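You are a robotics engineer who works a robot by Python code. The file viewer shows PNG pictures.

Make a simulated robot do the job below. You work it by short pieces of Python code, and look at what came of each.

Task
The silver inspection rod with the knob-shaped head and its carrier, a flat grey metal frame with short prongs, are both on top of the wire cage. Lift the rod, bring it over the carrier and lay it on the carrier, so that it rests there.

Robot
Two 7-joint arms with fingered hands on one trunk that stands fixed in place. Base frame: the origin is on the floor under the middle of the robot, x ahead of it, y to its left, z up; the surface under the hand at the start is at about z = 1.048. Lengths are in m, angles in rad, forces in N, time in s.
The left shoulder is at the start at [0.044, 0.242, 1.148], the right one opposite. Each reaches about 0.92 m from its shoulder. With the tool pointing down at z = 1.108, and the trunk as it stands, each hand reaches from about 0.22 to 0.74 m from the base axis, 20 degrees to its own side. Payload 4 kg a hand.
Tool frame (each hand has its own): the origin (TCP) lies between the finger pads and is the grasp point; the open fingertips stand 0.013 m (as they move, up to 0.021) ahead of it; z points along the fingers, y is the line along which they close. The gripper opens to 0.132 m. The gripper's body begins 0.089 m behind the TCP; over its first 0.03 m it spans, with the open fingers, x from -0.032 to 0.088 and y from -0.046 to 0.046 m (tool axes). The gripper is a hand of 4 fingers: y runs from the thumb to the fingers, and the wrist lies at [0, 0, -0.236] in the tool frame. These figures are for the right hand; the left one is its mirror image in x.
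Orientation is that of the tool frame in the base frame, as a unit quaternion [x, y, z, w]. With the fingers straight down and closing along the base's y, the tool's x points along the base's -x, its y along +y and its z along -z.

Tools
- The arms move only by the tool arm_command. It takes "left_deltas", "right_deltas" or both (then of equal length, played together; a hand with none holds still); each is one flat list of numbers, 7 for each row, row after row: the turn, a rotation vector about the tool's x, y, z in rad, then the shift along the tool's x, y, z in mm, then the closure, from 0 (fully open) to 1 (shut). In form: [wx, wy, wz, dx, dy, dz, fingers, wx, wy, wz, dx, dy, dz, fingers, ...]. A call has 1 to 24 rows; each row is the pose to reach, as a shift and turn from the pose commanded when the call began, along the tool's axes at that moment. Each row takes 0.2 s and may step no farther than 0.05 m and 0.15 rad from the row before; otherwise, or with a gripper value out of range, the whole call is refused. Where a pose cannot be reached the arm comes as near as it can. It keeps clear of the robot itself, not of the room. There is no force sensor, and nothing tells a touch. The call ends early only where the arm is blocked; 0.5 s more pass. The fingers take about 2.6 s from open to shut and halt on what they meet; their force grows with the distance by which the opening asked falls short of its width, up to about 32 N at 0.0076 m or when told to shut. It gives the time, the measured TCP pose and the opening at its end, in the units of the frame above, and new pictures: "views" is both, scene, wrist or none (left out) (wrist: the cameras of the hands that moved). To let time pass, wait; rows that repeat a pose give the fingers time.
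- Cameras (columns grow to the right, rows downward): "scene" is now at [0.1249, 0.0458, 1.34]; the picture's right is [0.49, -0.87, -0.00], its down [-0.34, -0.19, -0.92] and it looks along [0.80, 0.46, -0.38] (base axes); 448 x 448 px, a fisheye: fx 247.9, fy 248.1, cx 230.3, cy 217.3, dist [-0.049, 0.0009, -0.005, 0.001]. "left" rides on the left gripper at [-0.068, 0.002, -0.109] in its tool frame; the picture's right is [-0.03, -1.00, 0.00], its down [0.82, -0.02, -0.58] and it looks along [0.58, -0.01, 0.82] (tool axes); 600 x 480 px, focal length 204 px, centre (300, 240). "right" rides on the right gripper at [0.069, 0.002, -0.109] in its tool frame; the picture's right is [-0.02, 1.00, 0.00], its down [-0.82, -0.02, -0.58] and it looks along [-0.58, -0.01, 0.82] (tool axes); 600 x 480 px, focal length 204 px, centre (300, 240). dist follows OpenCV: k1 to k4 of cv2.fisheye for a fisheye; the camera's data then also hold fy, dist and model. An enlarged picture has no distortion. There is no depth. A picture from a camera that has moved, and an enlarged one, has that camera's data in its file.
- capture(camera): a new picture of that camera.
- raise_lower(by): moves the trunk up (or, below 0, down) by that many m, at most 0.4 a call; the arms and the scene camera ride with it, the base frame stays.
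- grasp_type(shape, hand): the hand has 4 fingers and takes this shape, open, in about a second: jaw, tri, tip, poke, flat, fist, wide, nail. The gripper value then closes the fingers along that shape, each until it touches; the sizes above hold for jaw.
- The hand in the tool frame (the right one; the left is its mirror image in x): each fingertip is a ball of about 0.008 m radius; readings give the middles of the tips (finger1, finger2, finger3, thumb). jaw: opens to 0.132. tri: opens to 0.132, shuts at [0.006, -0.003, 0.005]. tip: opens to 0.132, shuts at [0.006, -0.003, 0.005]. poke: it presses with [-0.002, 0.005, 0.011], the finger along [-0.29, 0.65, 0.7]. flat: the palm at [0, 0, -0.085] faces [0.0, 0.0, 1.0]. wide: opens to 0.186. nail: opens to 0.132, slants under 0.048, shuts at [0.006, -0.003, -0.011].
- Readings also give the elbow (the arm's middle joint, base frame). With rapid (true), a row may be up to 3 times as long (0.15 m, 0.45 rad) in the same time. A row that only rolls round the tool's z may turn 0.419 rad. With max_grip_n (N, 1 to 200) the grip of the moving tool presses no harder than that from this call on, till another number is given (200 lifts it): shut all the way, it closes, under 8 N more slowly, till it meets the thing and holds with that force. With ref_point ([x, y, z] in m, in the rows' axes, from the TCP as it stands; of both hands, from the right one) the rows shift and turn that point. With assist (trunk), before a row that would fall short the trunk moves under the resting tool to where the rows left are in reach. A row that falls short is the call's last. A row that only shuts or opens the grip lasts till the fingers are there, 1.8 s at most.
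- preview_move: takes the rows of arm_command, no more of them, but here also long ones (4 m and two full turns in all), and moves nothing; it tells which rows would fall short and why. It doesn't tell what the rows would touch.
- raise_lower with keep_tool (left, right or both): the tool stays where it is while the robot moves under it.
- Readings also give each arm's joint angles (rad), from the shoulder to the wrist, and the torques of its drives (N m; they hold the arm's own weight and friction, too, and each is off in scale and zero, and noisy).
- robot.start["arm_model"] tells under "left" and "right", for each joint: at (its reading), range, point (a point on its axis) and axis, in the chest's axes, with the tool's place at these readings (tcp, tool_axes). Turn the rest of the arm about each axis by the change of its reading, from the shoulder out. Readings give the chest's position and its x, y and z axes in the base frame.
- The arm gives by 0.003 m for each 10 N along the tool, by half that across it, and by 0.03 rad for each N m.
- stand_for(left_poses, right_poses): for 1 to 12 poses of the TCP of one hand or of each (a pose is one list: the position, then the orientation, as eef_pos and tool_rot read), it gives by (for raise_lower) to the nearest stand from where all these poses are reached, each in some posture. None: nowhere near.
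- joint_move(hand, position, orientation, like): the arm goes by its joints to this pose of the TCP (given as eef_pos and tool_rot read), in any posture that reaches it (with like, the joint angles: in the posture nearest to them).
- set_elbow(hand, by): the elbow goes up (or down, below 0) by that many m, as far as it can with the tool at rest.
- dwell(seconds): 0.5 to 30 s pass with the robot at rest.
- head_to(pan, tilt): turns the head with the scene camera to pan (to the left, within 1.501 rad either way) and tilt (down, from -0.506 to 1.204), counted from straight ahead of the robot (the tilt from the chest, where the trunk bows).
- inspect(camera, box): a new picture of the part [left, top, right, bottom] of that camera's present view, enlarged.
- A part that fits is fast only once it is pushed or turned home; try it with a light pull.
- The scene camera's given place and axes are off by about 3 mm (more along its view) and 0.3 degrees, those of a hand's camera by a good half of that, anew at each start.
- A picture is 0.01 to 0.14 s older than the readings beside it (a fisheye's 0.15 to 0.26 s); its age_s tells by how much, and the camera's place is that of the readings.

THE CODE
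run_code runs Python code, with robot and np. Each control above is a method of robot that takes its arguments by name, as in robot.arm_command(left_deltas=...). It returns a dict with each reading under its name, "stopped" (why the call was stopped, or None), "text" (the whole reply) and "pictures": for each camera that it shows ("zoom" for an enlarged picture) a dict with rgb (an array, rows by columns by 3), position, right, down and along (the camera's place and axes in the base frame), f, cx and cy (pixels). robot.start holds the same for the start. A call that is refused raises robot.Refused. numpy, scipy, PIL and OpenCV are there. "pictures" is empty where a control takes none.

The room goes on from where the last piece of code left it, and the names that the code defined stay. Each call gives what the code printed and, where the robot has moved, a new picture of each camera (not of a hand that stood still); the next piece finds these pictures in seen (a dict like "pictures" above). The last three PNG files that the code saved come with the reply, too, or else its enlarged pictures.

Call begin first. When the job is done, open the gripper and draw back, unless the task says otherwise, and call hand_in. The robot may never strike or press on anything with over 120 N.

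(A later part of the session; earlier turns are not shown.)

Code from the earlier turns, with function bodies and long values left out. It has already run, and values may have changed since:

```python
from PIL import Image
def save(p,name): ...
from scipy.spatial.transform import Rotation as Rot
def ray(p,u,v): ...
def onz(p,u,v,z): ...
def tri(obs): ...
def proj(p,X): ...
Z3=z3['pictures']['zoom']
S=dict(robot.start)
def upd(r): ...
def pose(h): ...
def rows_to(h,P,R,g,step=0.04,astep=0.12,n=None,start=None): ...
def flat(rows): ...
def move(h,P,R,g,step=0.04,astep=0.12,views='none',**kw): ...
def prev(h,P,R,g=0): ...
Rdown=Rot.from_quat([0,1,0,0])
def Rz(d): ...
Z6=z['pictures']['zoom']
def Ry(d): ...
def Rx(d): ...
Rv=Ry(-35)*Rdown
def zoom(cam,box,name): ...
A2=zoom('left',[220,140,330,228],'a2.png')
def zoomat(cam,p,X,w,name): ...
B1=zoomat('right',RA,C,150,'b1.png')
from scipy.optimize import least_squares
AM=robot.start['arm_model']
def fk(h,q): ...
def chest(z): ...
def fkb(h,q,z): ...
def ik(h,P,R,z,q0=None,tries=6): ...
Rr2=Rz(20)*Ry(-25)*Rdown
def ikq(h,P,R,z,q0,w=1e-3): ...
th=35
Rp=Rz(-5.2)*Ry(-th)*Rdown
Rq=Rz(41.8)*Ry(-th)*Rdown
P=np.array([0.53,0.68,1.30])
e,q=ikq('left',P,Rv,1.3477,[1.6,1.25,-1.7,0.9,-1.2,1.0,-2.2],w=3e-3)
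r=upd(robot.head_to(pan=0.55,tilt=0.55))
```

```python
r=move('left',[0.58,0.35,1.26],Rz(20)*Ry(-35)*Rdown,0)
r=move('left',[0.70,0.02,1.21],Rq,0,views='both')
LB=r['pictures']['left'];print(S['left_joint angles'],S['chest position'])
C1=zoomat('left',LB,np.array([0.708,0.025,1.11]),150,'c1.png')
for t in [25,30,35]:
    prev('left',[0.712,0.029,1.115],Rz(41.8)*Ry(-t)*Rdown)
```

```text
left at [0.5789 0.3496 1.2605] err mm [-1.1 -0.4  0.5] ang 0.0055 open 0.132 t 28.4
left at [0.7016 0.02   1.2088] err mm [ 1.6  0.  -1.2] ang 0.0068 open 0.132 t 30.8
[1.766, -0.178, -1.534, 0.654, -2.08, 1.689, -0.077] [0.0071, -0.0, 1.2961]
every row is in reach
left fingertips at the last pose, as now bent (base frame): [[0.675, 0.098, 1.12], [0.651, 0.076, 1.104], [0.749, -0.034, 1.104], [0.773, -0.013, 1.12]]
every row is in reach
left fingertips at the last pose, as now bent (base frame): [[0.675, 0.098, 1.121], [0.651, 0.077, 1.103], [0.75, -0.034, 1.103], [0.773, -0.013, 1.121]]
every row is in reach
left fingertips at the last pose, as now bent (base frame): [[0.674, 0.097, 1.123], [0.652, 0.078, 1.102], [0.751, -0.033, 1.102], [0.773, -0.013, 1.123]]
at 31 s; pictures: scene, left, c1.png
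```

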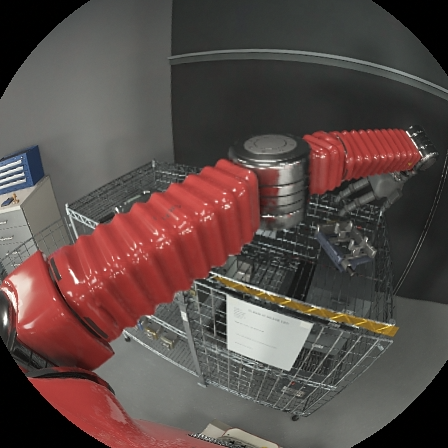

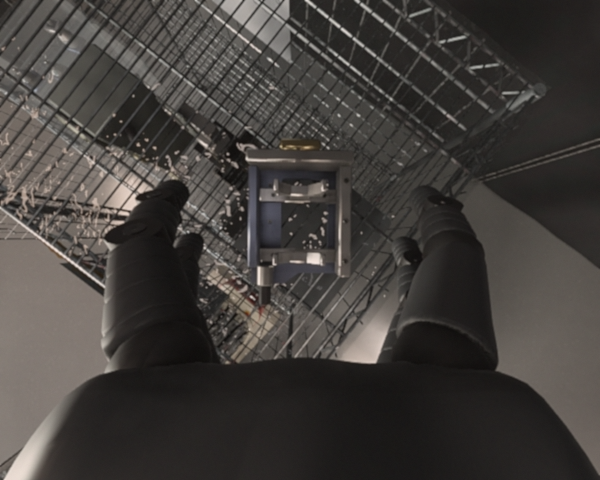

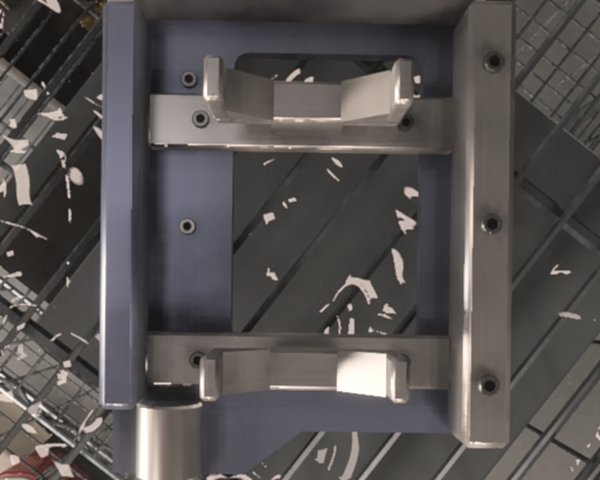

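```python
obs=dict(nl=[(B1,330,259),(Z3,261,262),(C1,207,377)],nr=[(B1,196,281),(Z3,177,317),(C1,401,380)],fl=[(B1,333,384),(Z3,393,352),(C1,211,77)],fr=[(B1,220,398),(Z3,311,399),(C1,405,79)])
for k in obs: print(k,tri(obs[k]),onz(*obs[k][2],1.12))
u=np.array([np.cos(np.radians(41.8)),np.sin(np.radians(41.8)),0]);v=np.array([-u[1],u[0],0])
r=move('left',np.array([0.70,0.02,1.20])-0.09*u,Rq,0,views='wrist')
LC=r['pictures']['left']
C2=zoomat('left',LC,np.array([0.708,0.025,1.11]),130,'c2.png')
```

```text
nl (array([0.6624, 0.0172, 1.1198]), [0.0014, 0.0024, 0.0015]) [0.6636 0.0182 1.12  ]
nr (array([ 0.6972, -0.0214,  1.1183]), [0.0019, 0.0028, 0.0015]) [ 0.6985 -0.0205  1.12  ]
fl (array([0.7221, 0.0708, 1.119 ]), [0.0013, 0.0029, 0.0018]) [0.723 0.072 1.12 ]
fr (array([0.7578, 0.0329, 1.1167]), [0.0014, 0.0029, 0.0017]) [0.7581 0.0339 1.12  ]
left at [ 0.6318 -0.0402  1.1989] err mm [-1.1072 -0.2121 -1.1   ] ang 0.0068 open 0.132 t 32.1
at 32 s; pictures: scene, left, c2.png
```

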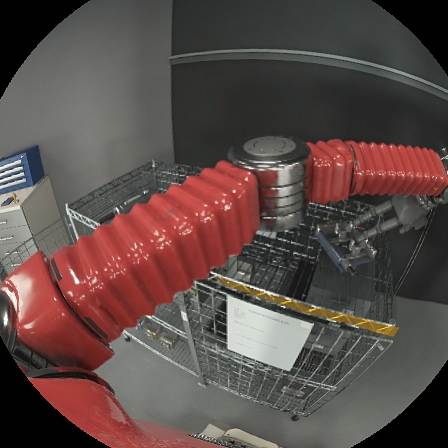

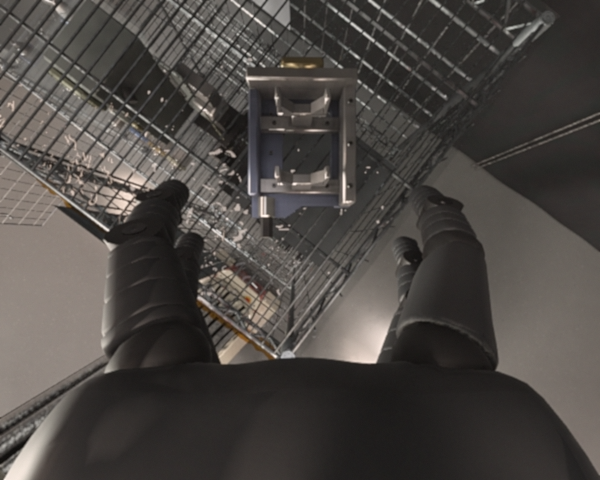

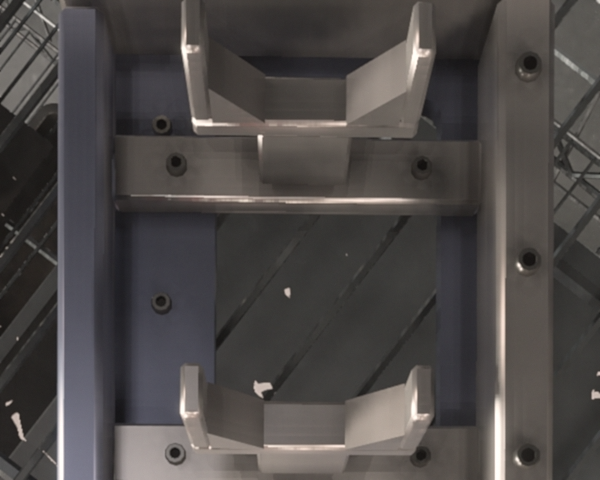

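```python
T={}
for k,a,b in [('nl',(207,377),(189,390)),('nr',(401,380),(422,391)),('fl',(211,77),(190,22)),('fr',(405,79),(425,25)),
  ('floor fl',(274,83),(265,76)),('floor fr',(341,83),(346,78)),('floor nl',(270,351),(264,402)),('floor nr',(337,351),(345,403)),('screw',(491,223),(527,260)),('screw0',(187,227),(161,302))]:
    T[k],e=tri([(C1,*a),(C2,*b)]);print(k,T[k],e)
n=(T['nl']+T['nr'])/2;f=(T['fl']+T['fr'])/2
CC=(n+f)/2;print(CC,np.degrees(np.arctan2(*(f-n)[[1,0]])))
print('far wall',tri([(LB,300,152),(LC,302,70)]),tri([(LB,300,159),(LC,302,76)]))
r=move('left',[0.58,0.35,1.26],Rz(20)*Ry(-33)*Rdown,0)
th=30;Rp=Rz(-5.2)*Ry(-th)*Rdown;Rq=Rz(41.8)*Ry(-th)*Rdown
r=move('left',[0.545,0.729,1.17],Rp,0,views='both')
LD=r['pictures']['left'];print(S['left_joint angles'],S['chest position'])
D1=zoomat('left',LD,np.array([0.56,0.728,1.071]),300,'d1.png')
prev('left',[0.573,0.727,1.071],Rp)
```

```text
nl [0.6634 0.0182 1.1186] [0.0, 0.0]
nr [ 0.6983 -0.0202  1.1198] [0.0003, 0.0003]
fl [0.7229 0.0722 1.12  ] [0.0002, 0.0002]
fr [0.758  0.0341 1.1199] [0.0002, 0.0002]
floor fl [0.7374 0.0637 1.0949] [0.0002, 0.0002]
floor fr [0.7513 0.0493 1.0938] [0.0001, 0.0001]
floor nl [0.6782 0.0099 1.0938] [0.0, 0.0]
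floor nr [ 0.6919 -0.0049  1.0931] [0.0, 0.0]
screw [ 0.7534 -0.0132  1.0853] [0.0002, 0.0002]
screw0 [0.6872 0.0589 1.0579] [0.0, 0.0]
[0.7106 0.026  1.1196] 42.25945264592222
far wall (array([0.7752, 0.0851, 1.0899]), [0.0002, 0.0002]) (array([0.7679, 0.0784, 1.0936]), [0.0002, 0.0002])
left at [0.5813 0.3503 1.2632] err mm [1.3 0.3 3.2] ang 0.0069 open 0.132 t 34.6
left at [0.5407 0.7274 1.1708] err mm [-4.3 -1.6  0.8] ang 0.0017 open 0.132 t 37.0
[1.674, 1.316, -1.415, 0.899, -1.443, 1.311, -2.1] [0.0066, 0.0003, 1.3004]
every row is in reach
left fingertips at the last pose, as now bent (base frame): [[0.598, 0.803, 1.076], [0.567, 0.806, 1.058], [0.554, 0.658, 1.058], [0.585, 0.655, 1.076]]
at 37 s; pictures: scene, left, d1.png
```

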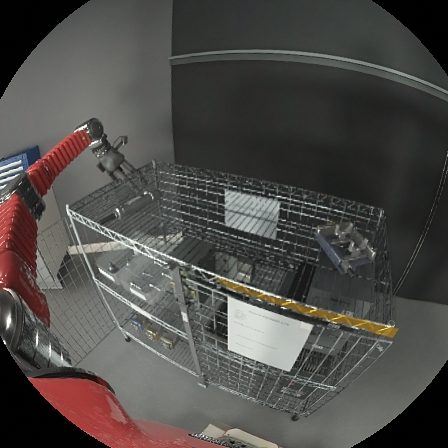

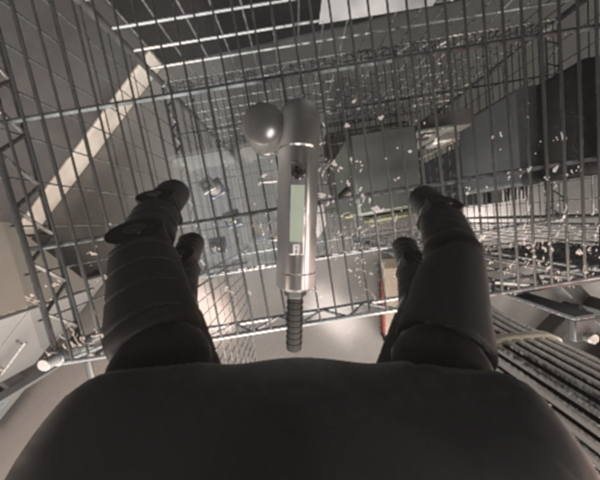

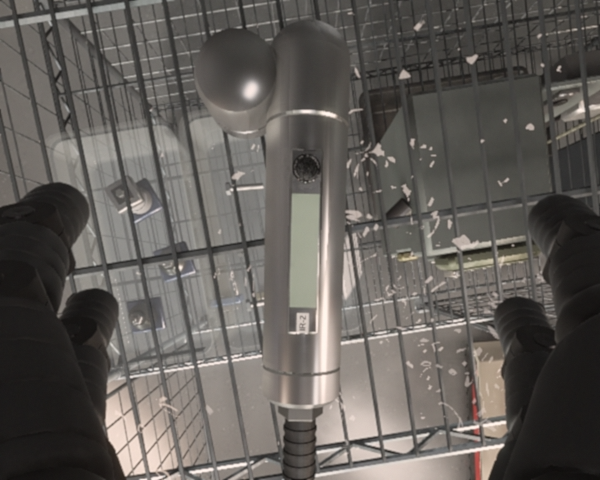

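```python
print('button',tri([(A2,326,349),(D1,306,166)]),onz(D1,306,166,1.094))
for n_,(uu,vv) in dict(l_low=(263,368),r_low=(340,370),l_up=(266,120),r_up=(348,121),knobL=(196,75),knobR=(276,70),knob_low=(243,134)).items():
    print(n_,onz(D1,uu,vv,1.071))
def grip(h,g,n=1,**kw):
    r=upd(robot.arm_command(**{h+'_deltas':flat([[0,0,0,0,0,0,g]]*n)},**kw));print('opening',S[h+'_opening'],S[h+'_fingertips']);return r
r=grip('left',0.667,2,views='wrist');save(r['pictures']['left'],'g1.png')
r=grip('left',0.40,2,views='none')
```

```text
button (array([0.5918, 0.7235, 1.1071]), [0.0, 0.0]) [0.5949 0.7232 1.094 ]
l_low [0.4911 0.7548 1.071 ]
r_low [0.4869 0.7114 1.071 ]
l_up [0.6256 0.7424 1.071 ]
r_up [0.6223 0.6987 1.071 ]
knobL [0.6509 0.7775 1.071 ]
knobR [0.6507 0.7352 1.071 ]
knob_low [0.6192 0.7553 1.071 ]
opening 0.0447 [[-0.0182, 0.0296, 0.0055], [0.0179, 0.0293, 0.0055], [0.0182, -0.0298, 0.0043], [-0.018, -0.0297, 0.0046]]
opening 0.0772 [[-0.0178, 0.0472, 0.005], [0.0183, 0.046, 0.0057], [0.0182, -0.0469, 0.0052], [-0.0179, -0.0474, 0.0049]]
at 41 s; pictures: scene, left, g1.png
```

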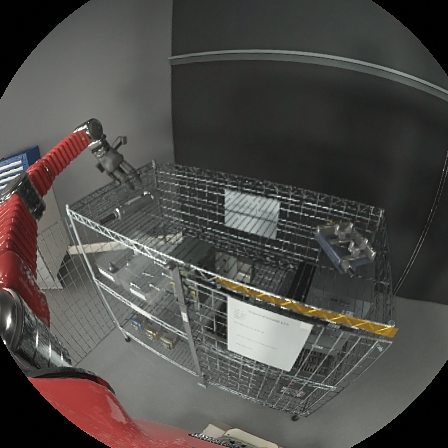

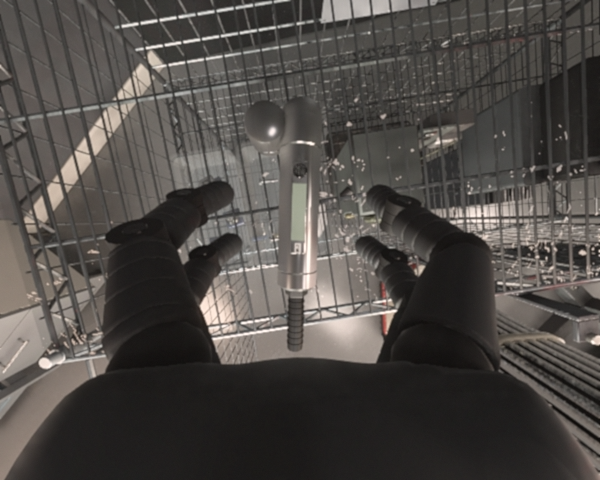

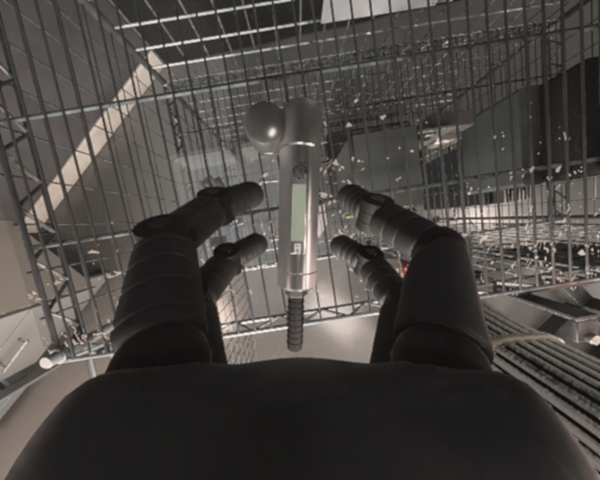

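```python
th=25;Rp=Rz(-5.3)*Ry(-th)*Rdown;Rq=Rz(42.2)*Ry(-th)*Rdown
G=np.array([0.568,0.726,1.0725])
prev('left',G,Rp,0.4)
r=move('left',G+[0,0,0.045],Rp,0.4,step=0.02)
r=move('left',G+[0,0,0.045],Rp,0.4,step=0.02,views='both')
print(S['left_joint angles'],S['chest position'],S['left_joint torques'])
prev('left',G,Rp,0.4)
```

```text
every row is in reach
left fingertips at the last pose, as now bent (base frame): [[0.592, 0.773, 1.078], [0.56, 0.776, 1.062], [0.551, 0.682, 1.062], [0.583, 0.679, 1.078]]
left at [0.5675 0.7304 1.1179] err mm [-0.5  4.4  0.4] ang 0.0081 open 0.0772 t 42.5
left at [0.5668 0.7251 1.1165] err mm [-1.2 -0.9 -1. ] ang 0.0034 open 0.0772 t 43.0
[1.597, 1.161, -1.438, 0.682, -1.44, 1.297, -2.168] [0.0053, -0.0003, 1.3003] [13.91, 0.36, 4.95, 0.6, 0.26, -0.31, 0.02]
every row is in reach
left fingertips at the last pose, as now bent (base frame): [[0.594, 0.769, 1.078], [0.562, 0.772, 1.063], [0.553, 0.678, 1.063], [0.586, 0.676, 1.078]]
at 43 s; pictures: scene, left
```

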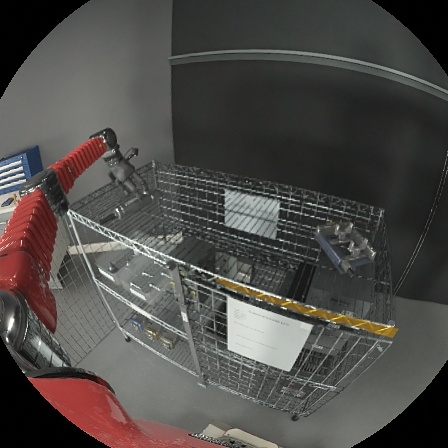

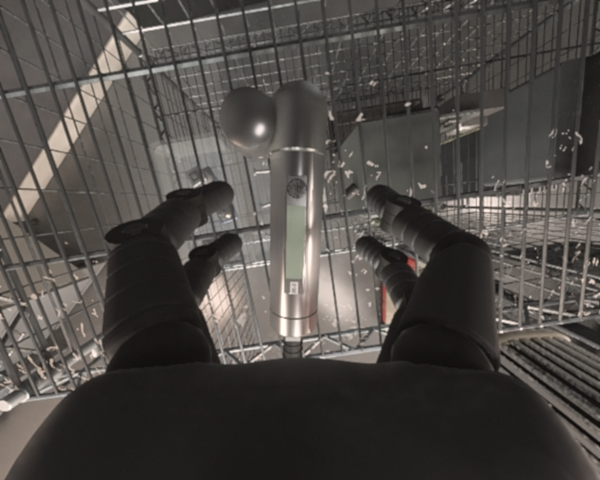

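```python
LE=r['pictures']['left']
for n_,(uu,vv) in dict(l_low=(270,312),r_low=(318,314),l_up=(271,153),r_up=(323,154)).items():
    print(n_,onz(LE,uu,vv,1.071))
print(tri([(LE,296,187),(A2,326,349),(D1,306,166)]))
r=move('left',G+[0,0.0005,0.015],Rp,0.4,step=0.015)
r=move('left',G+[0,0.0005,0.0],Rp,0.4,step=0.008,views='both')
print(S['left_joint angles'],S['chest position'],S['left_joint torques'],S['left_fingertips'])
sc=r['pictures']['scene']
E1=zoomat('scene',sc,G,75,'e1.png')
tq0=np.array(S['left_joint torques'])
```

```text
l_low [0.4854 0.7566 1.071 ]
r_low [0.4801 0.7124 1.071 ]
l_up [0.6232 0.7429 1.071 ]
r_up [0.6197 0.7014 1.071 ]
(array([0.5932, 0.724 , 1.1006]), [0.0007, 0.0003, 0.0007])
left at [0.5712 0.7253 1.0883] err mm [ 3.2 -1.2  0.8] ang 0.0075 open 0.0772 t 43.8
left at [0.5687 0.7266 1.0734] err mm [0.7 0.1 0.9] ang 0.0058 open 0.0772 t 44.9
[1.494, 1.162, -1.428, 0.681, -1.393, 1.21, -2.19] [0.0055, -0.0004, 1.3003] [13.84, 2.47, 4.98, 0.54, 0.09, -0.38, 0.11] [[-0.0178, 0.0472, 0.005], [0.0183, 0.046, 0.0057], [0.0182, -0.0469, 0.0052], [-0.0179, -0.0474, 0.0049]]
at 45 s; pictures: scene, left, e1.png
```

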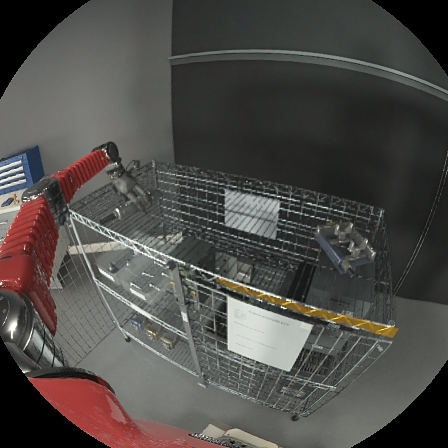

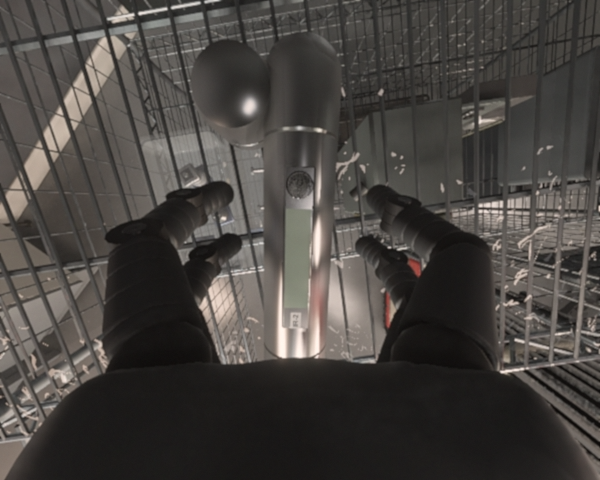

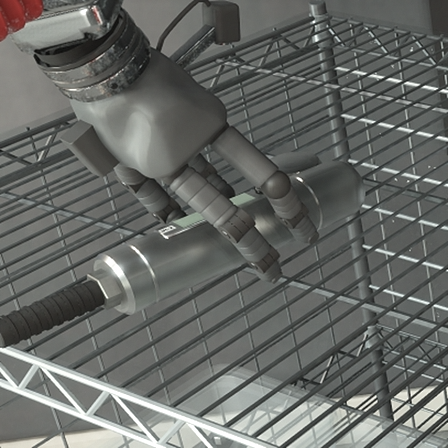

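```python
def shift(h,d,g,n=1,rv=(0,0,0),views='none',**kw):
    p,R=pose(h);dt=R.inv().apply(np.array(d,float))*1000;w=R.inv().apply(np.array(rv,float))
    rows=[list(w*i/n)+list(dt*i/n)+[g] for i in range(1,n+1)]
    r=upd(robot.arm_command(**{h+'_deltas':flat(rows)},views=views,**kw))
    print(h,pose(h)[0],'open',S[h+'_opening'],'tq',S[h+'_joint torques']);return r
r=shift('left',[0,0,-0.002],0.4)
r=grip('left',0.6,1,views='none')
r=grip('left',1.0,4,views='both')
print(pose('left')[0],S['left_joint torques'])
E2=zoomat('scene',r['pictures']['scene'],G,75,'e2.png')
LF=r['pictures']['left']
```

```text
left [0.5687 0.7253 1.072 ] open 0.0772 tq [13.76, 1.88, 5.12, 0.31, 0.29, -0.36, 0.07]
opening 0.0535 [[-0.0175, 0.0355, 0.0049], [0.0177, 0.035, 0.0057], [0.0181, -0.0351, 0.0047], [-0.0183, -0.0337, 0.0048]]
opening 0.0367 [[-0.0189, 0.0258, 0.0037], [0.0184, 0.0244, 0.0047], [0.0174, -0.0232, 0.0036], [-0.0188, -0.0254, 0.0046]]
[0.5684 0.7275 1.072 ] [13.69, 3.56, 4.73, 0.22, -0.11, -0.01, 0.15]
at 49 s; pictures: scene, left, e2.png
```

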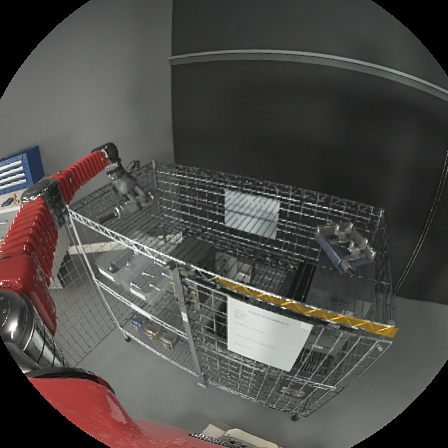

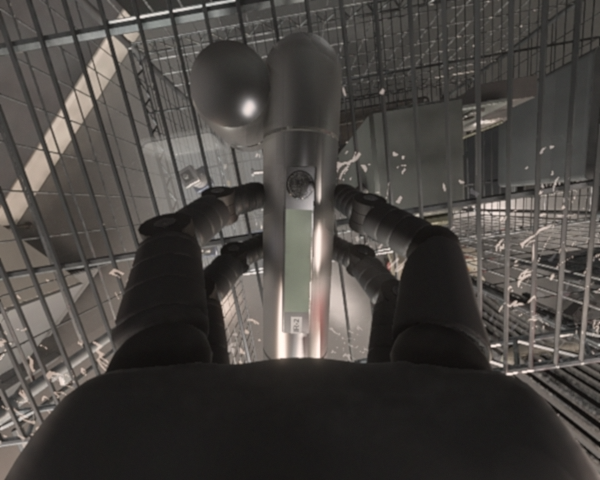

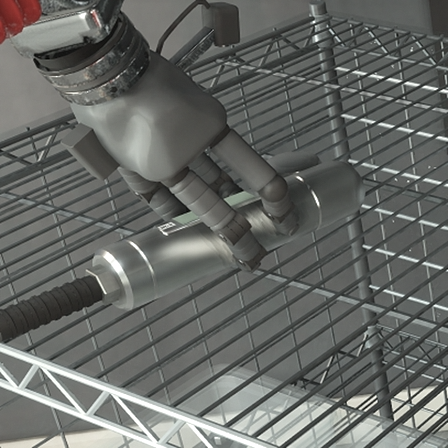

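```python
r=shift('left',[0,0,0.03],1.0,n=6,views='both')
print(S['left_fingertips'])
LG=r['pictures']['left']
E3=zoomat('scene',r['pictures']['scene'],G+[-0.02,0,0.02],80,'e3.png')
```

```text
left [0.5674 0.7253 1.1013] open 0.0358 tq [16.46, 0.41, 6.27, 0.82, 0.43, -0.81, 0.09]
[[-0.0189, 0.0258, 0.0037], [0.0185, 0.0205, 0.003], [0.0174, -0.0191, 0.0048], [-0.0188, -0.0254, 0.0046]]
at 51 s; pictures: scene, left, e3.png
```

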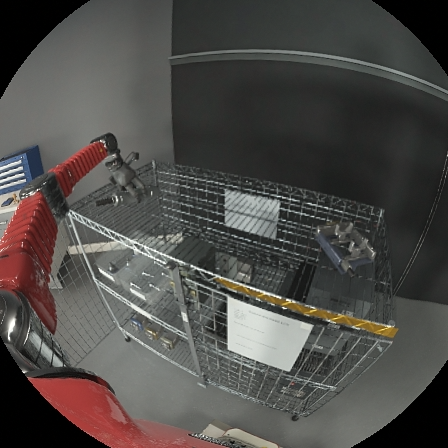

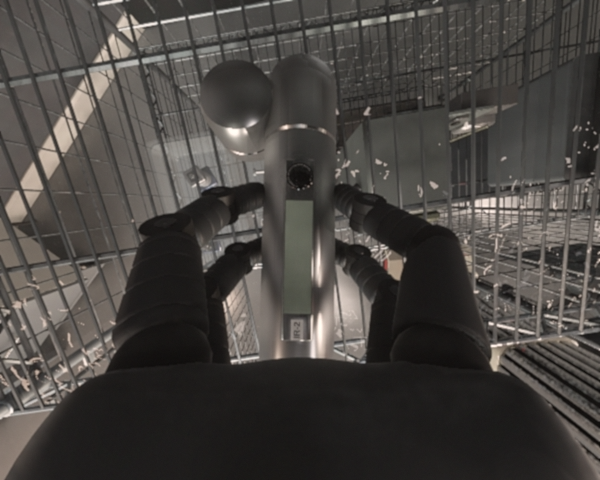

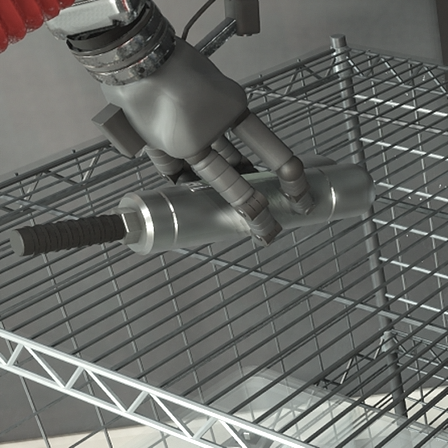

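```python
ur=np.array([np.cos(np.radians(-5.3)),np.sin(np.radians(-5.3)),0]);vr=np.array([-ur[1],ur[0],0])
def onplane(p,uu,vv,P0,nrm):
    o,d=ray(p,uu,vv);return o+d*((P0-o)@nrm)/(d@nrm)
P0=np.array([0.568,0.7265,1.07])
print('E1',[onplane(E1,*x,P0,vr) for x in [(98,291),(362,187)]])
print('E2',[onplane(E2,*x,P0,vr) for x in [(98,286),(362,187)]])
print('E3',[onplane(E3,*x,P0,vr) for x in [(17,242),(122,226),(372,192)]])
print('Z6',[onplane(Z6,*x,P0,vr) for x in [(62,281),(145,261),(374,203)]])
F1=zoom('left',[170,40,420,240],'f1.png')
r=upd(robot.dwell(seconds=1.5));print(S['left_fingertips'],S['left_opening'],S['left_joint torques'])
E4=zoomat('scene',robot.capture(camera='scene')['pictures']['scene'],G+[-0.02,0,0.02],80,'e4.png')
```

```text
E1 [array([0.4569, 0.7368, 1.0776]), array([0.6683, 0.7172, 1.0691])]
E2 [array([0.4579, 0.7367, 1.0808]), array([0.6683, 0.7172, 1.069 ])]
E3 [array([0.3966, 0.7424, 1.1493]), array([0.4618, 0.7364, 1.1339]), array([0.6642, 0.7176, 1.0821])]
Z6 [array([0.3935, 0.7427, 1.0735]), array([0.4612, 0.7364, 1.0722]), array([0.671 , 0.7169, 1.0708])]
[[-0.0189, 0.0258, 0.0037], [0.0172, 0.0206, 0.0026], [0.0185, -0.0197, 0.0029], [-0.0188, -0.0254, 0.0046]] 0.0357 [16.43, 0.61, 6.6, 0.89, 0.42, -0.7, 0.09]
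at 52 s; pictures: scene, f1.png, e4.png
```

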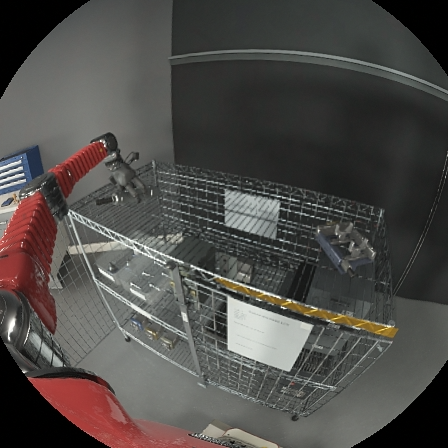

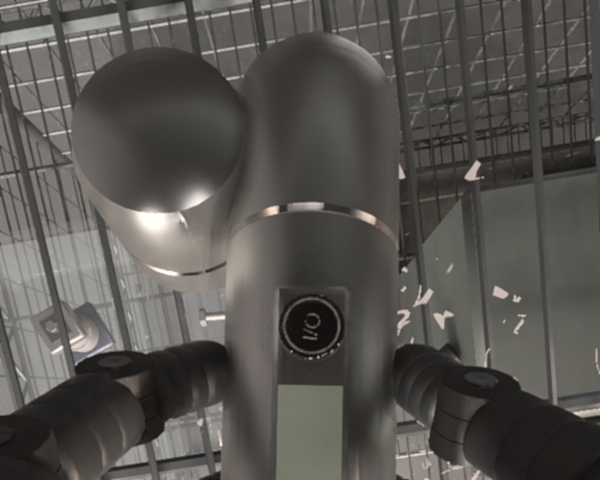

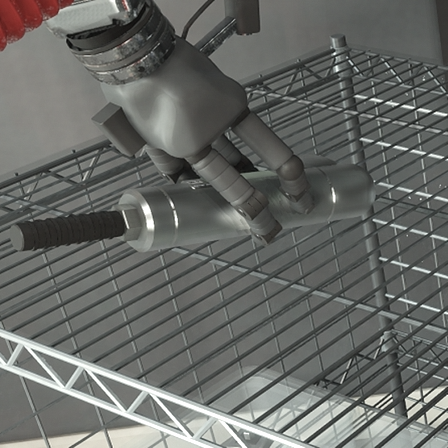

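```python
print('E4',[onplane(E4,*x,P0,vr) for x in [(17,238),(122,224),(372,192)]])
r=shift('left',[-0.005,-0.005,0.025],1.0,n=4,rv=-vr*np.radians(14),views='both')
print(S['left_fingertips'])
LH=r['pictures']['left']
E5=zoomat('scene',r['pictures']['scene'],pose('left')[0]+[-0.03,0,0.0],80,'e5.png')
p,R=pose('left')
def totool(X): p,R=pose('left');return R.inv().apply(np.array(X)-p)
for x0,pts in [(-0.018,[(165,228),(215,200),(255,195),(432,238),(372,205),(345,198)]),(0.018,[(212,283),(236,253),(258,245),(385,290),(358,257),(340,250)])]:
    for q in pts:
        print(x0,q,totool(onplane(LH,*q,p+R.apply([x0,0,0]),R.apply([1,0,0]))))
```

```text
E4 [array([0.3974, 0.7423, 1.1519]), array([0.4621, 0.7363, 1.1352]), array([0.6641, 0.7176, 1.0822])]
left [0.5634 0.7212 1.1252] open 0.0358 tq [14.11, 2.55, 8.83, 0.49, 0.65, -0.95, 0.1]
[[-0.0189, 0.0258, 0.0037], [0.0172, 0.0206, 0.0026], [0.0172, -0.0189, 0.003], [-0.018, -0.0251, 0.0036]]
-0.018 (165, 228) [-0.018   0.0631 -0.0275]
-0.018 (215, 200) [-0.018   0.0506  0.0048]
-0.018 (255, 195) [-0.018   0.0283  0.0137]
-0.018 (432, 238) [-0.018  -0.0621 -0.0309]
-0.018 (372, 205) [-0.018  -0.0437  0.0032]
-0.018 (345, 198) [-0.018  -0.0291  0.0126]
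0.018 (212, 283) [ 0.018   0.0488 -0.0283]
0.018 (236, 253) [ 0.018   0.0421 -0.001 ]
0.018 (258, 245) [0.018  0.0288 0.0086]
0.018 (385, 290) [ 0.018  -0.0496 -0.0311]
0.018 (358, 257) [ 0.018  -0.0409 -0.0025]
0.018 (340, 250) [ 0.018  -0.0297  0.0048]
at 53 s; pictures: scene, left, e5.png
```

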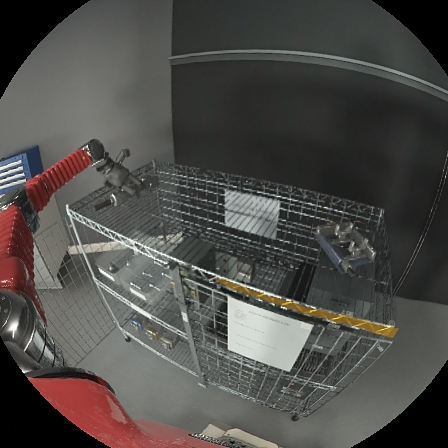

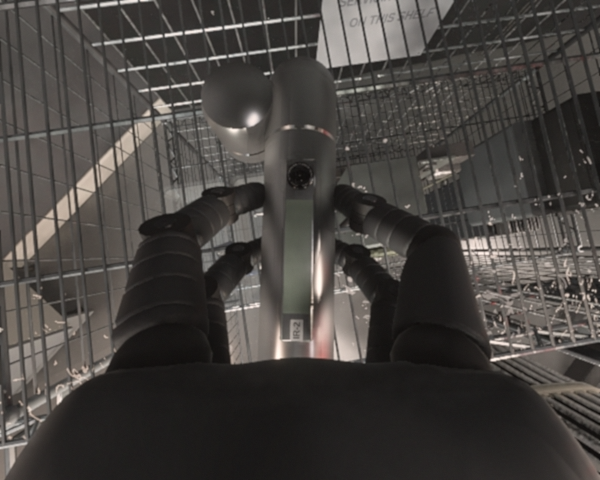

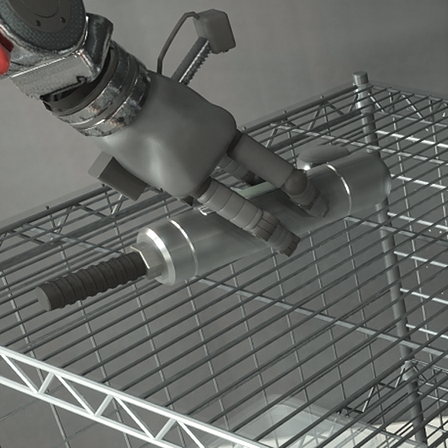

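```python
p,R=pose('left')
a=[onplane(E5,*x,p,vr) for x in [(43,297),(142,259),(386,174)]];print(a,np.degrees(np.arctan2(a[0][2]-a[2][2],np.linalg.norm((a[2]-a[0])[:2]))))
Rr3=Rz(78)*Ry(-45)*Rdown;Pr3=np.array([0.665,-0.245,1.15])
pv=prev('right',Pr3,Rr3)
if 'every row' in pv['text']:
    r=move('right',Pr3,Rr3,0,views='wrist')
    RB=r['pictures']['right']
    H1=zoomat('right',RB,CC,130,'h1.png')
E6=zoomat('scene',robot.capture(camera='scene')['pictures']['scene'],pose('left')[0]+[-0.03,0,0.0],80,'e6.png')
print(S['left_fingertips'])
```

```text
[array([0.3873, 0.7375, 1.1378]), array([0.4541, 0.7313, 1.1379]), array([0.6617, 0.7121, 1.1311])] 1.391880775652481
every row is in reach
right fingertips at the last pose, as now bent (base frame): [[0.59, -0.239, 1.133], [0.595, -0.214, 1.158], [0.74, -0.245, 1.158], [0.735, -0.27, 1.133]]
right at [ 0.6642 -0.2466  1.1469] err mm [-0.8 -1.6 -3.1] ang 0.0027 open 0.132 t 55.8
[[-0.0189, 0.0258, 0.0037], [0.0179, 0.0202, 0.0044], [0.0172, -0.0189, 0.003], [-0.018, -0.0251, 0.0036]]
at 56 s; pictures: scene, right, h1.png, e6.png
```

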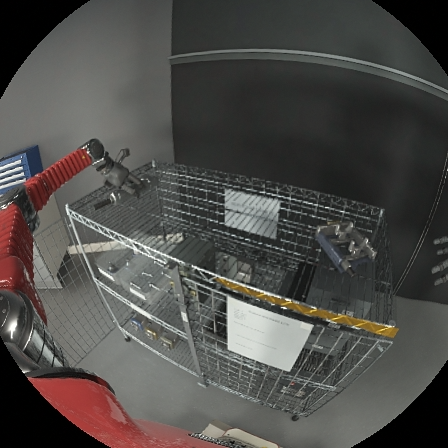

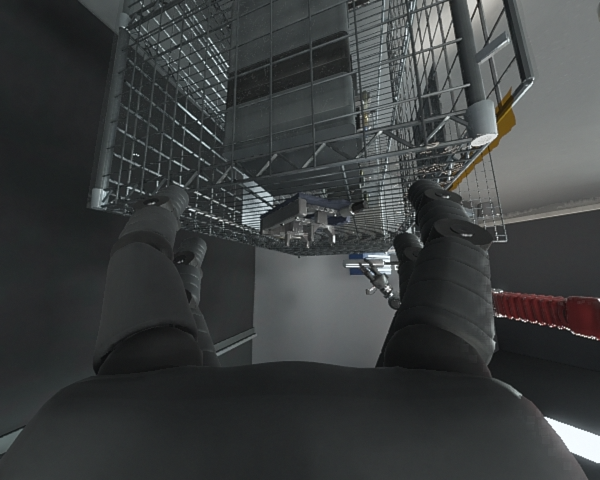

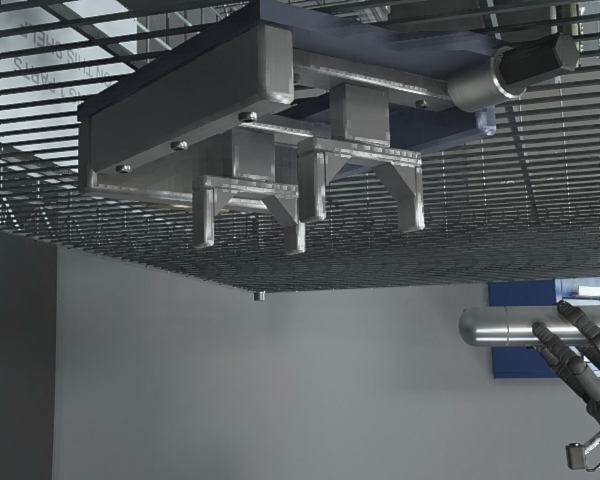

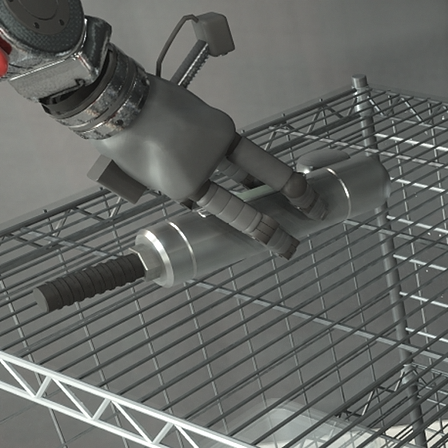

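```python
th=40
r=move('left',[0.61,0.37,1.15],Rz(20)*Ry(-th)*Rdown,1.0,step=0.025,astep=0.06,views='both')
print(S['left_fingertips'],S['left_joint angles'])
RC=robot.capture(camera='right')['pictures']['right']
def zoomr(p,X,w,name):
    z=zoomat('right',p,X,w,name);Image.fromarray(np.asarray(z['rgb']).astype(np.uint8)[::-1,::-1]).save(name);return z
H2=zoomr(RC,pose('left')[0]+[-0.02,0,0],110,'h2.png')
E7=zoomat('scene',r['pictures']['scene'],pose('left')[0]+[-0.03,0,0.0],110,'e7.png')
```

```text
left at [0.6129 0.3717 1.1503] err mm [2.9 1.7 0.3] ang 0.0023 open 0.0323 t 59.3
[[-0.0189, 0.0258, 0.0037], [0.0178, 0.0111, 0.0021], [0.0183, -0.0086, 0.0024], [-0.0189, -0.0244, 0.0031]] [1.541, 1.061, -1.422, 1.881, -2.206, 1.403, -0.382]
at 59 s; pictures: scene, left, h2.png, e7.png
```

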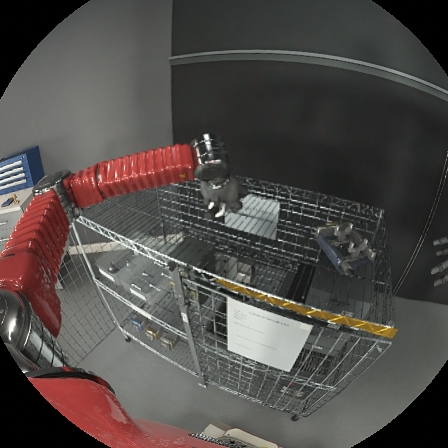

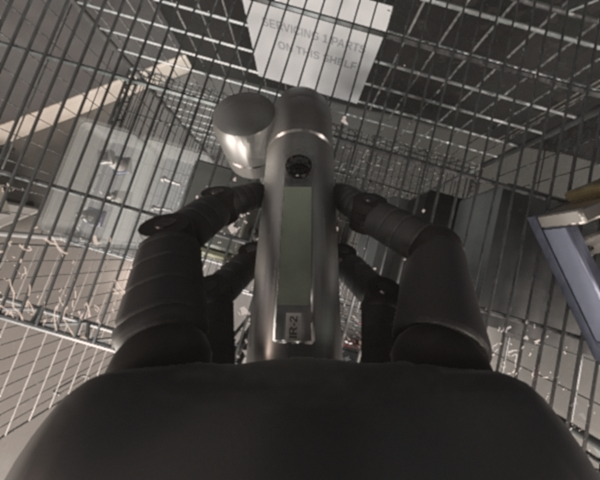

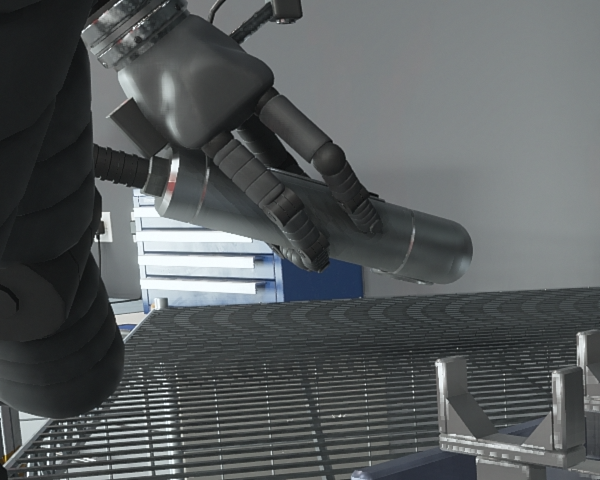

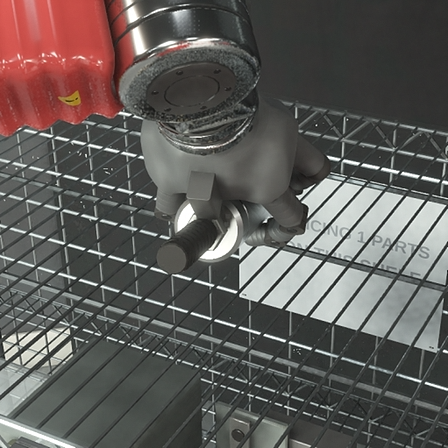

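```python
p,R=pose('left')
def uv(yaw): 
    a=np.radians(yaw);return np.array([np.cos(a),np.sin(a),0]),np.array([-np.sin(a),np.cos(a),0])
u20,v20=uv(20)
def rodline(p_,pts,P,vv,flip=True):
    X=[onplane(p_,599-x if flip else x,479-y if flip else y,P,vv) for x,y in pts]
    d=X[1]-X[0];return X,np.degrees(np.arctan2(d[2],np.linalg.norm(d[:2])))
X,pt=rodline(H2,[(172,181),(472,255)],p,v20);print(X,pt,[totool(x) for x in X])
r=shift('left',[0,0,0.0],1.0,n=5,rv=-v20*np.radians(13),views='wrist')
print(S['left_fingertips'])
RC=robot.capture(camera='right')['pictures']['right']
H3=zoomr(RC,p+[-0.02,0,0],110,'h3.png')
r=upd(robot.dwell(seconds=4));print(S['left_fingertips'],S['left_opening'],S['left_joint torques'])
H4=zoomr(RC,p+[-0.02,0,0],110,'h4.png')
```

```text
[array([0.5252, 0.3398, 1.1847]), array([0.7045, 0.4051, 1.132 ])] -15.435755690374076 [array([ 0.0495,  0.0001, -0.0862]), array([-0.0631, -0.    ,  0.0766])]
left [0.6113 0.3706 1.1506] open 0.0314 tq [17.74, 1.79, 10.09, 0.2, -1.54, -0.3, 0.02]
[[-0.0189, 0.0258, 0.0037], [0.0173, 0.0116, 0.0032], [0.0183, -0.0086, 0.0024], [-0.0189, -0.0244, 0.0031]]
[[-0.0189, 0.0258, 0.0037], [0.0181, 0.0096, 0.0029], [0.0183, -0.0086, 0.0024], [-0.0189, -0.0244, 0.0031]] 0.0314 [17.08, 1.42, 9.95, 0.76, -1.61, -0.29, 0.12]
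at 65 s; pictures: scene, left, h3.png, h4.png
```

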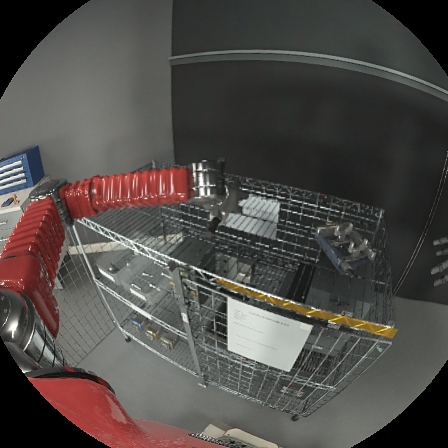

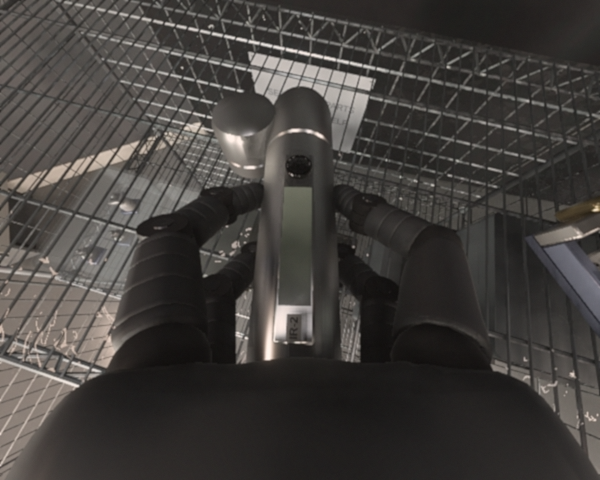

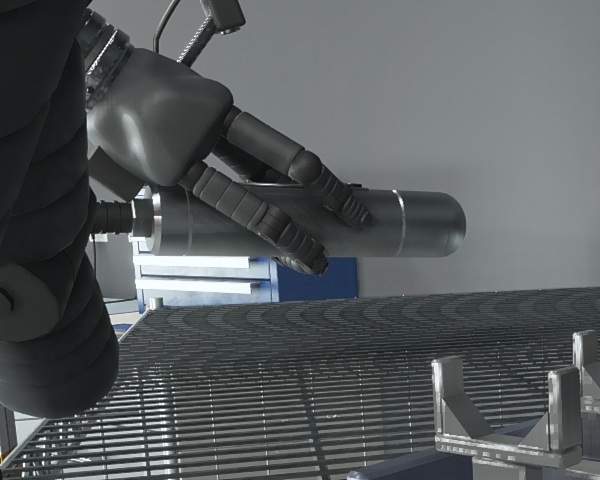

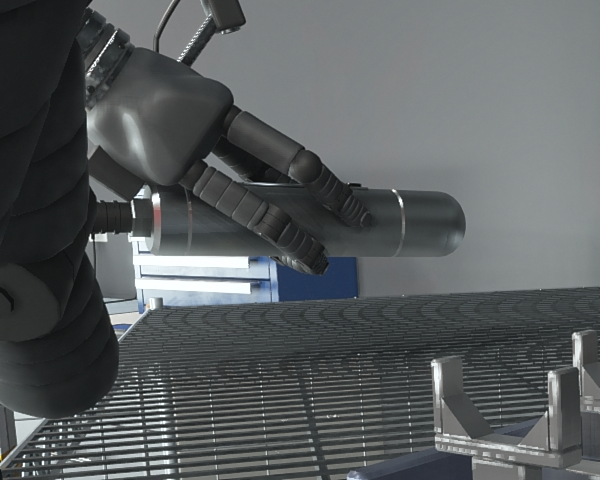

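```python
p,R=pose('left')
RC2=dict(H4)
X,pt=rodline(H4,[(155,219),(401,224),(466,224)],p,v20);print(X,pt,[totool(x) for x in X])
LI=robot.capture(camera='left')['pictures']['left']
I1=zoom('left',[170,70,430,370],'i1.png')
th=54.5;Rq=Rz(42.2)*Ry(-th)*Rdown
uc,vc=uv(42.2)
# front fingertips 0.022 ahead of carrier centre
ft=np.array([-0.018,0,0.003])
Pq=np.array([0.7106,0.026,1.116])+0.021*uc-Rq.apply(ft)
print('Pq',Pq)
pv=prev('left',Pq+[0,0,0.065],Rq,1.0)
```

```text
[array([0.5174, 0.3365, 1.1625]), array([0.6606, 0.3886, 1.1545]), array([0.7048, 0.4047, 1.153 ])] -3.0053587726640916 [array([ 0.0508,  0.0003, -0.087 ]), array([-0.0345, -0.0001,  0.0396]), array([-0.0615, -0.0002,  0.078 ])]
Pq [0.7166 0.0314 1.1031]
every row is in reach
left fingertips at the last pose, as now bent (base frame): [[0.709, 0.061, 1.182], [0.704, 0.034, 1.153], [0.716, 0.02, 1.154], [0.743, 0.023, 1.183]]
at 65 s; pictures: scene, i1.png
```

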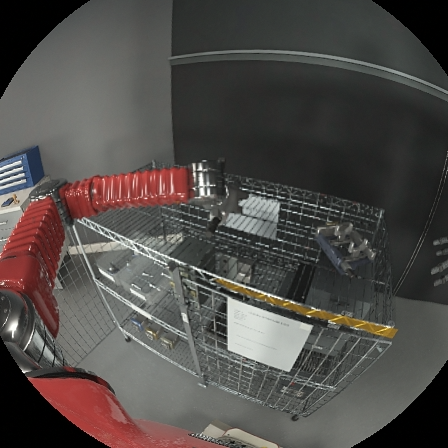

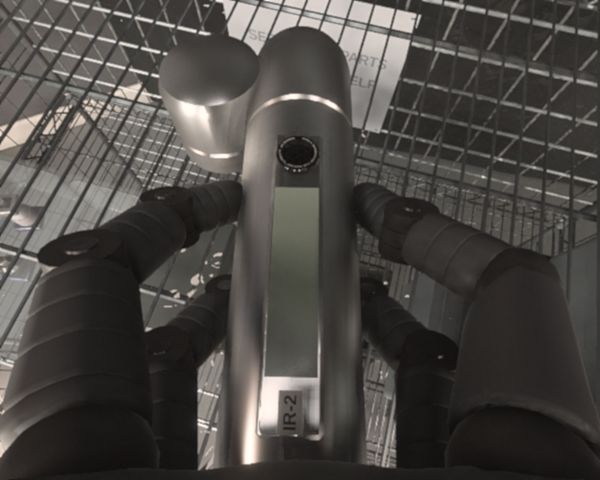

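```python
th=56;Rq=Rz(42.2)*Ry(-th)*Rdown
ax=np.array([-0.0345,0,0.0396])   # ring on rod axis, tool frame
ring_ahead=0.050
Pq=np.array([0.7106,0.026,1.116])+ring_ahead*uc-Rq.apply(ax)
print('Pq',Pq,'tips',[(round(float((Pq+Rq.apply(t)-CC)@uc),4),round(float((Pq+Rq.apply(t))[2]),4)) for t in S['left_fingertips']])
r=move('left',[0.62,0.34,1.18],Rz(22)*Ry(-th)*Rdown,1.0,step=0.012,astep=0.03)
r=move('left',Pq+[0,0,0.07],Rq,1.0,step=0.018,astep=0.04,views='both')
print(S['left_fingertips'],S['left_joint angles'])
LJ=r['pictures']['left']
RC=robot.capture(camera='right')['pictures']['right']
H5=zoomr(RC,CC+[-0.02,0,0.03],170,'h5.png')
J1=zoom('left',[170,130,430,370],'j1.png')
```

```text
Pq [0.709  0.0246 1.1095] tips [(0.0115, 1.1231), (-0.0099, 1.0929), (-0.0104, 1.093), (0.011, 1.1235)]
left at [0.6193 0.3417 1.1803] err mm [-0.7  1.7  0.3] ang 0.0056 open 0.0314 t 66.2
left at [0.7096 0.0241 1.1783] err mm [ 0.572  -0.4746 -1.2422] ang 0.0063 open 0.033 t 70.7
[[-0.0181, 0.026, 0.0028], [0.0181, 0.0096, 0.0029], [0.0187, -0.008, 0.0025], [-0.0176, -0.0247, 0.0037]] [1.691, -0.166, -1.73, 0.873, -2.342, 1.689, 0.161]
at 71 s; pictures: scene, left, h5.png, j1.png
```

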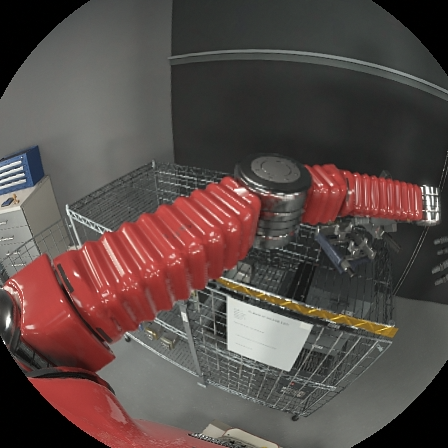

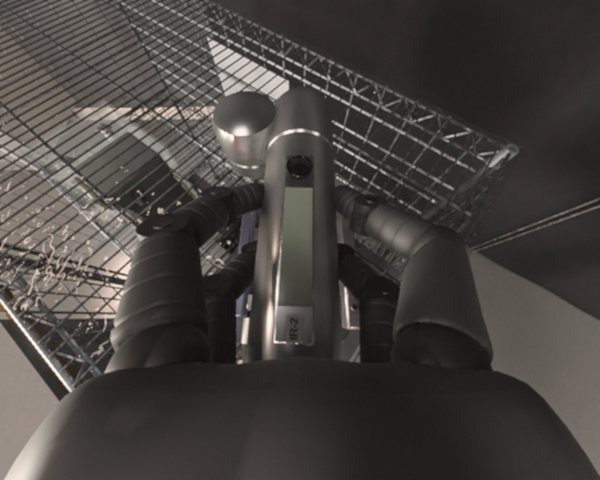

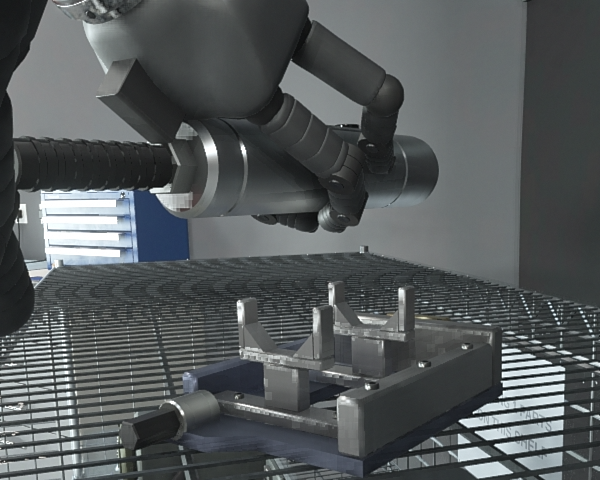

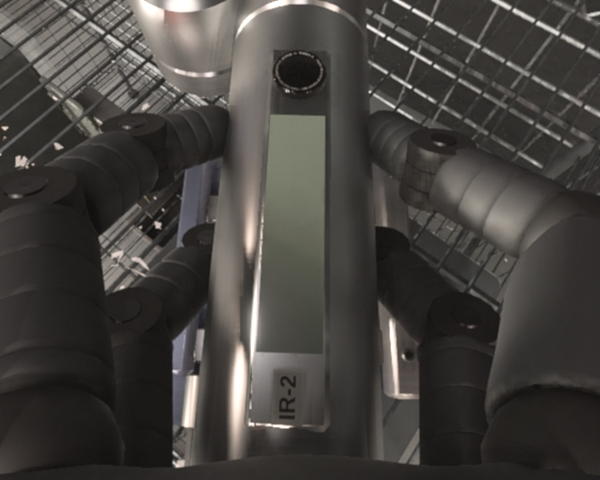

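```python
def fl(x,y): return (599-x,479-y)
def fitrod(obs,x0):
    # params: lateral & height at u=-0.04 and u=+0.04 (carrier frame)
    def axis(x):
        a=CC*[1,1,0]-0.04*uc+x[0]*vc+[0,0,x[1]];b=CC*[1,1,0]+0.04*uc+x[2]*vc+[0,0,x[3]];return a,b
    def res(x):
        a,b=axis(x);d=(b-a)/np.linalg.norm(b-a);out=[]
        for p_,uu,vv,rad in obs:
            o,e=ray(p_,uu,vv);n_=np.cross(d,e);n_/=np.linalg.norm(n_)
            out.append(abs((o-a)@n_)-(rad if rad else x[4]))
        return np.array(out)
    s=least_squares(res,x0);return s.x,s.fun
ob=[(J1,232,52,0),(J1,368,52,0),(J1,190,455,0),(J1,384,455,0),(J1,377,280,0),(J1,211,250,0)]
ob+=[(H5,*fl(400,136),0),(H5,*fl(400,207),0),(H5,*fl(220,217),0),(H5,*fl(225,119),0)]
print(fitrod(ob,[0,1.185,0,1.185,0.022]))
for k,q in dict(nl=(247,299),nr=(323,307),fl=(336,283),fr=(406,287)).items():
    print(k,np.array(fl(*proj(H5,T[k])[0])),q)
r=shift('left',0.011*uc+[0,0,-0.02],1.0,n=3,views='wrist')
LK=r['pictures']['left']
K1=zoom('left',[200,150,400,370],'k1.png')
H6=zoomr(RC,CC+[-0.015,0,0.025],130,'h6.png')
K2=zoomat('scene',robot.capture(camera='scene')['pictures']['scene'],CC+[-0.02,0,0.0],90,'k2.png')
```

```text
(array([-0.0006,  1.1861, -0.0017,  1.1858,  0.0223]), array([ 0.0004,  0.0006,  0.0001,  0.0002,  0.0003,  0.0003, -0.0007,
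       -0.0005, -0.0003, -0.0005]))
nl [249.3271 298.1963] (247, 299)
nr [325.7584 303.1666] (323, 307)
fl [337.922  278.7472] (336, 283)
fr [409.0421 283.7173] (406, 287)
left [0.7191 0.03   1.1607] open 0.033 tq [25.43, 0.94, 5.88, -1.71, -1.68, 0.3, 0.05]
at 72 s; pictures: scene, left, k1.png, h6.png, k2.png
```

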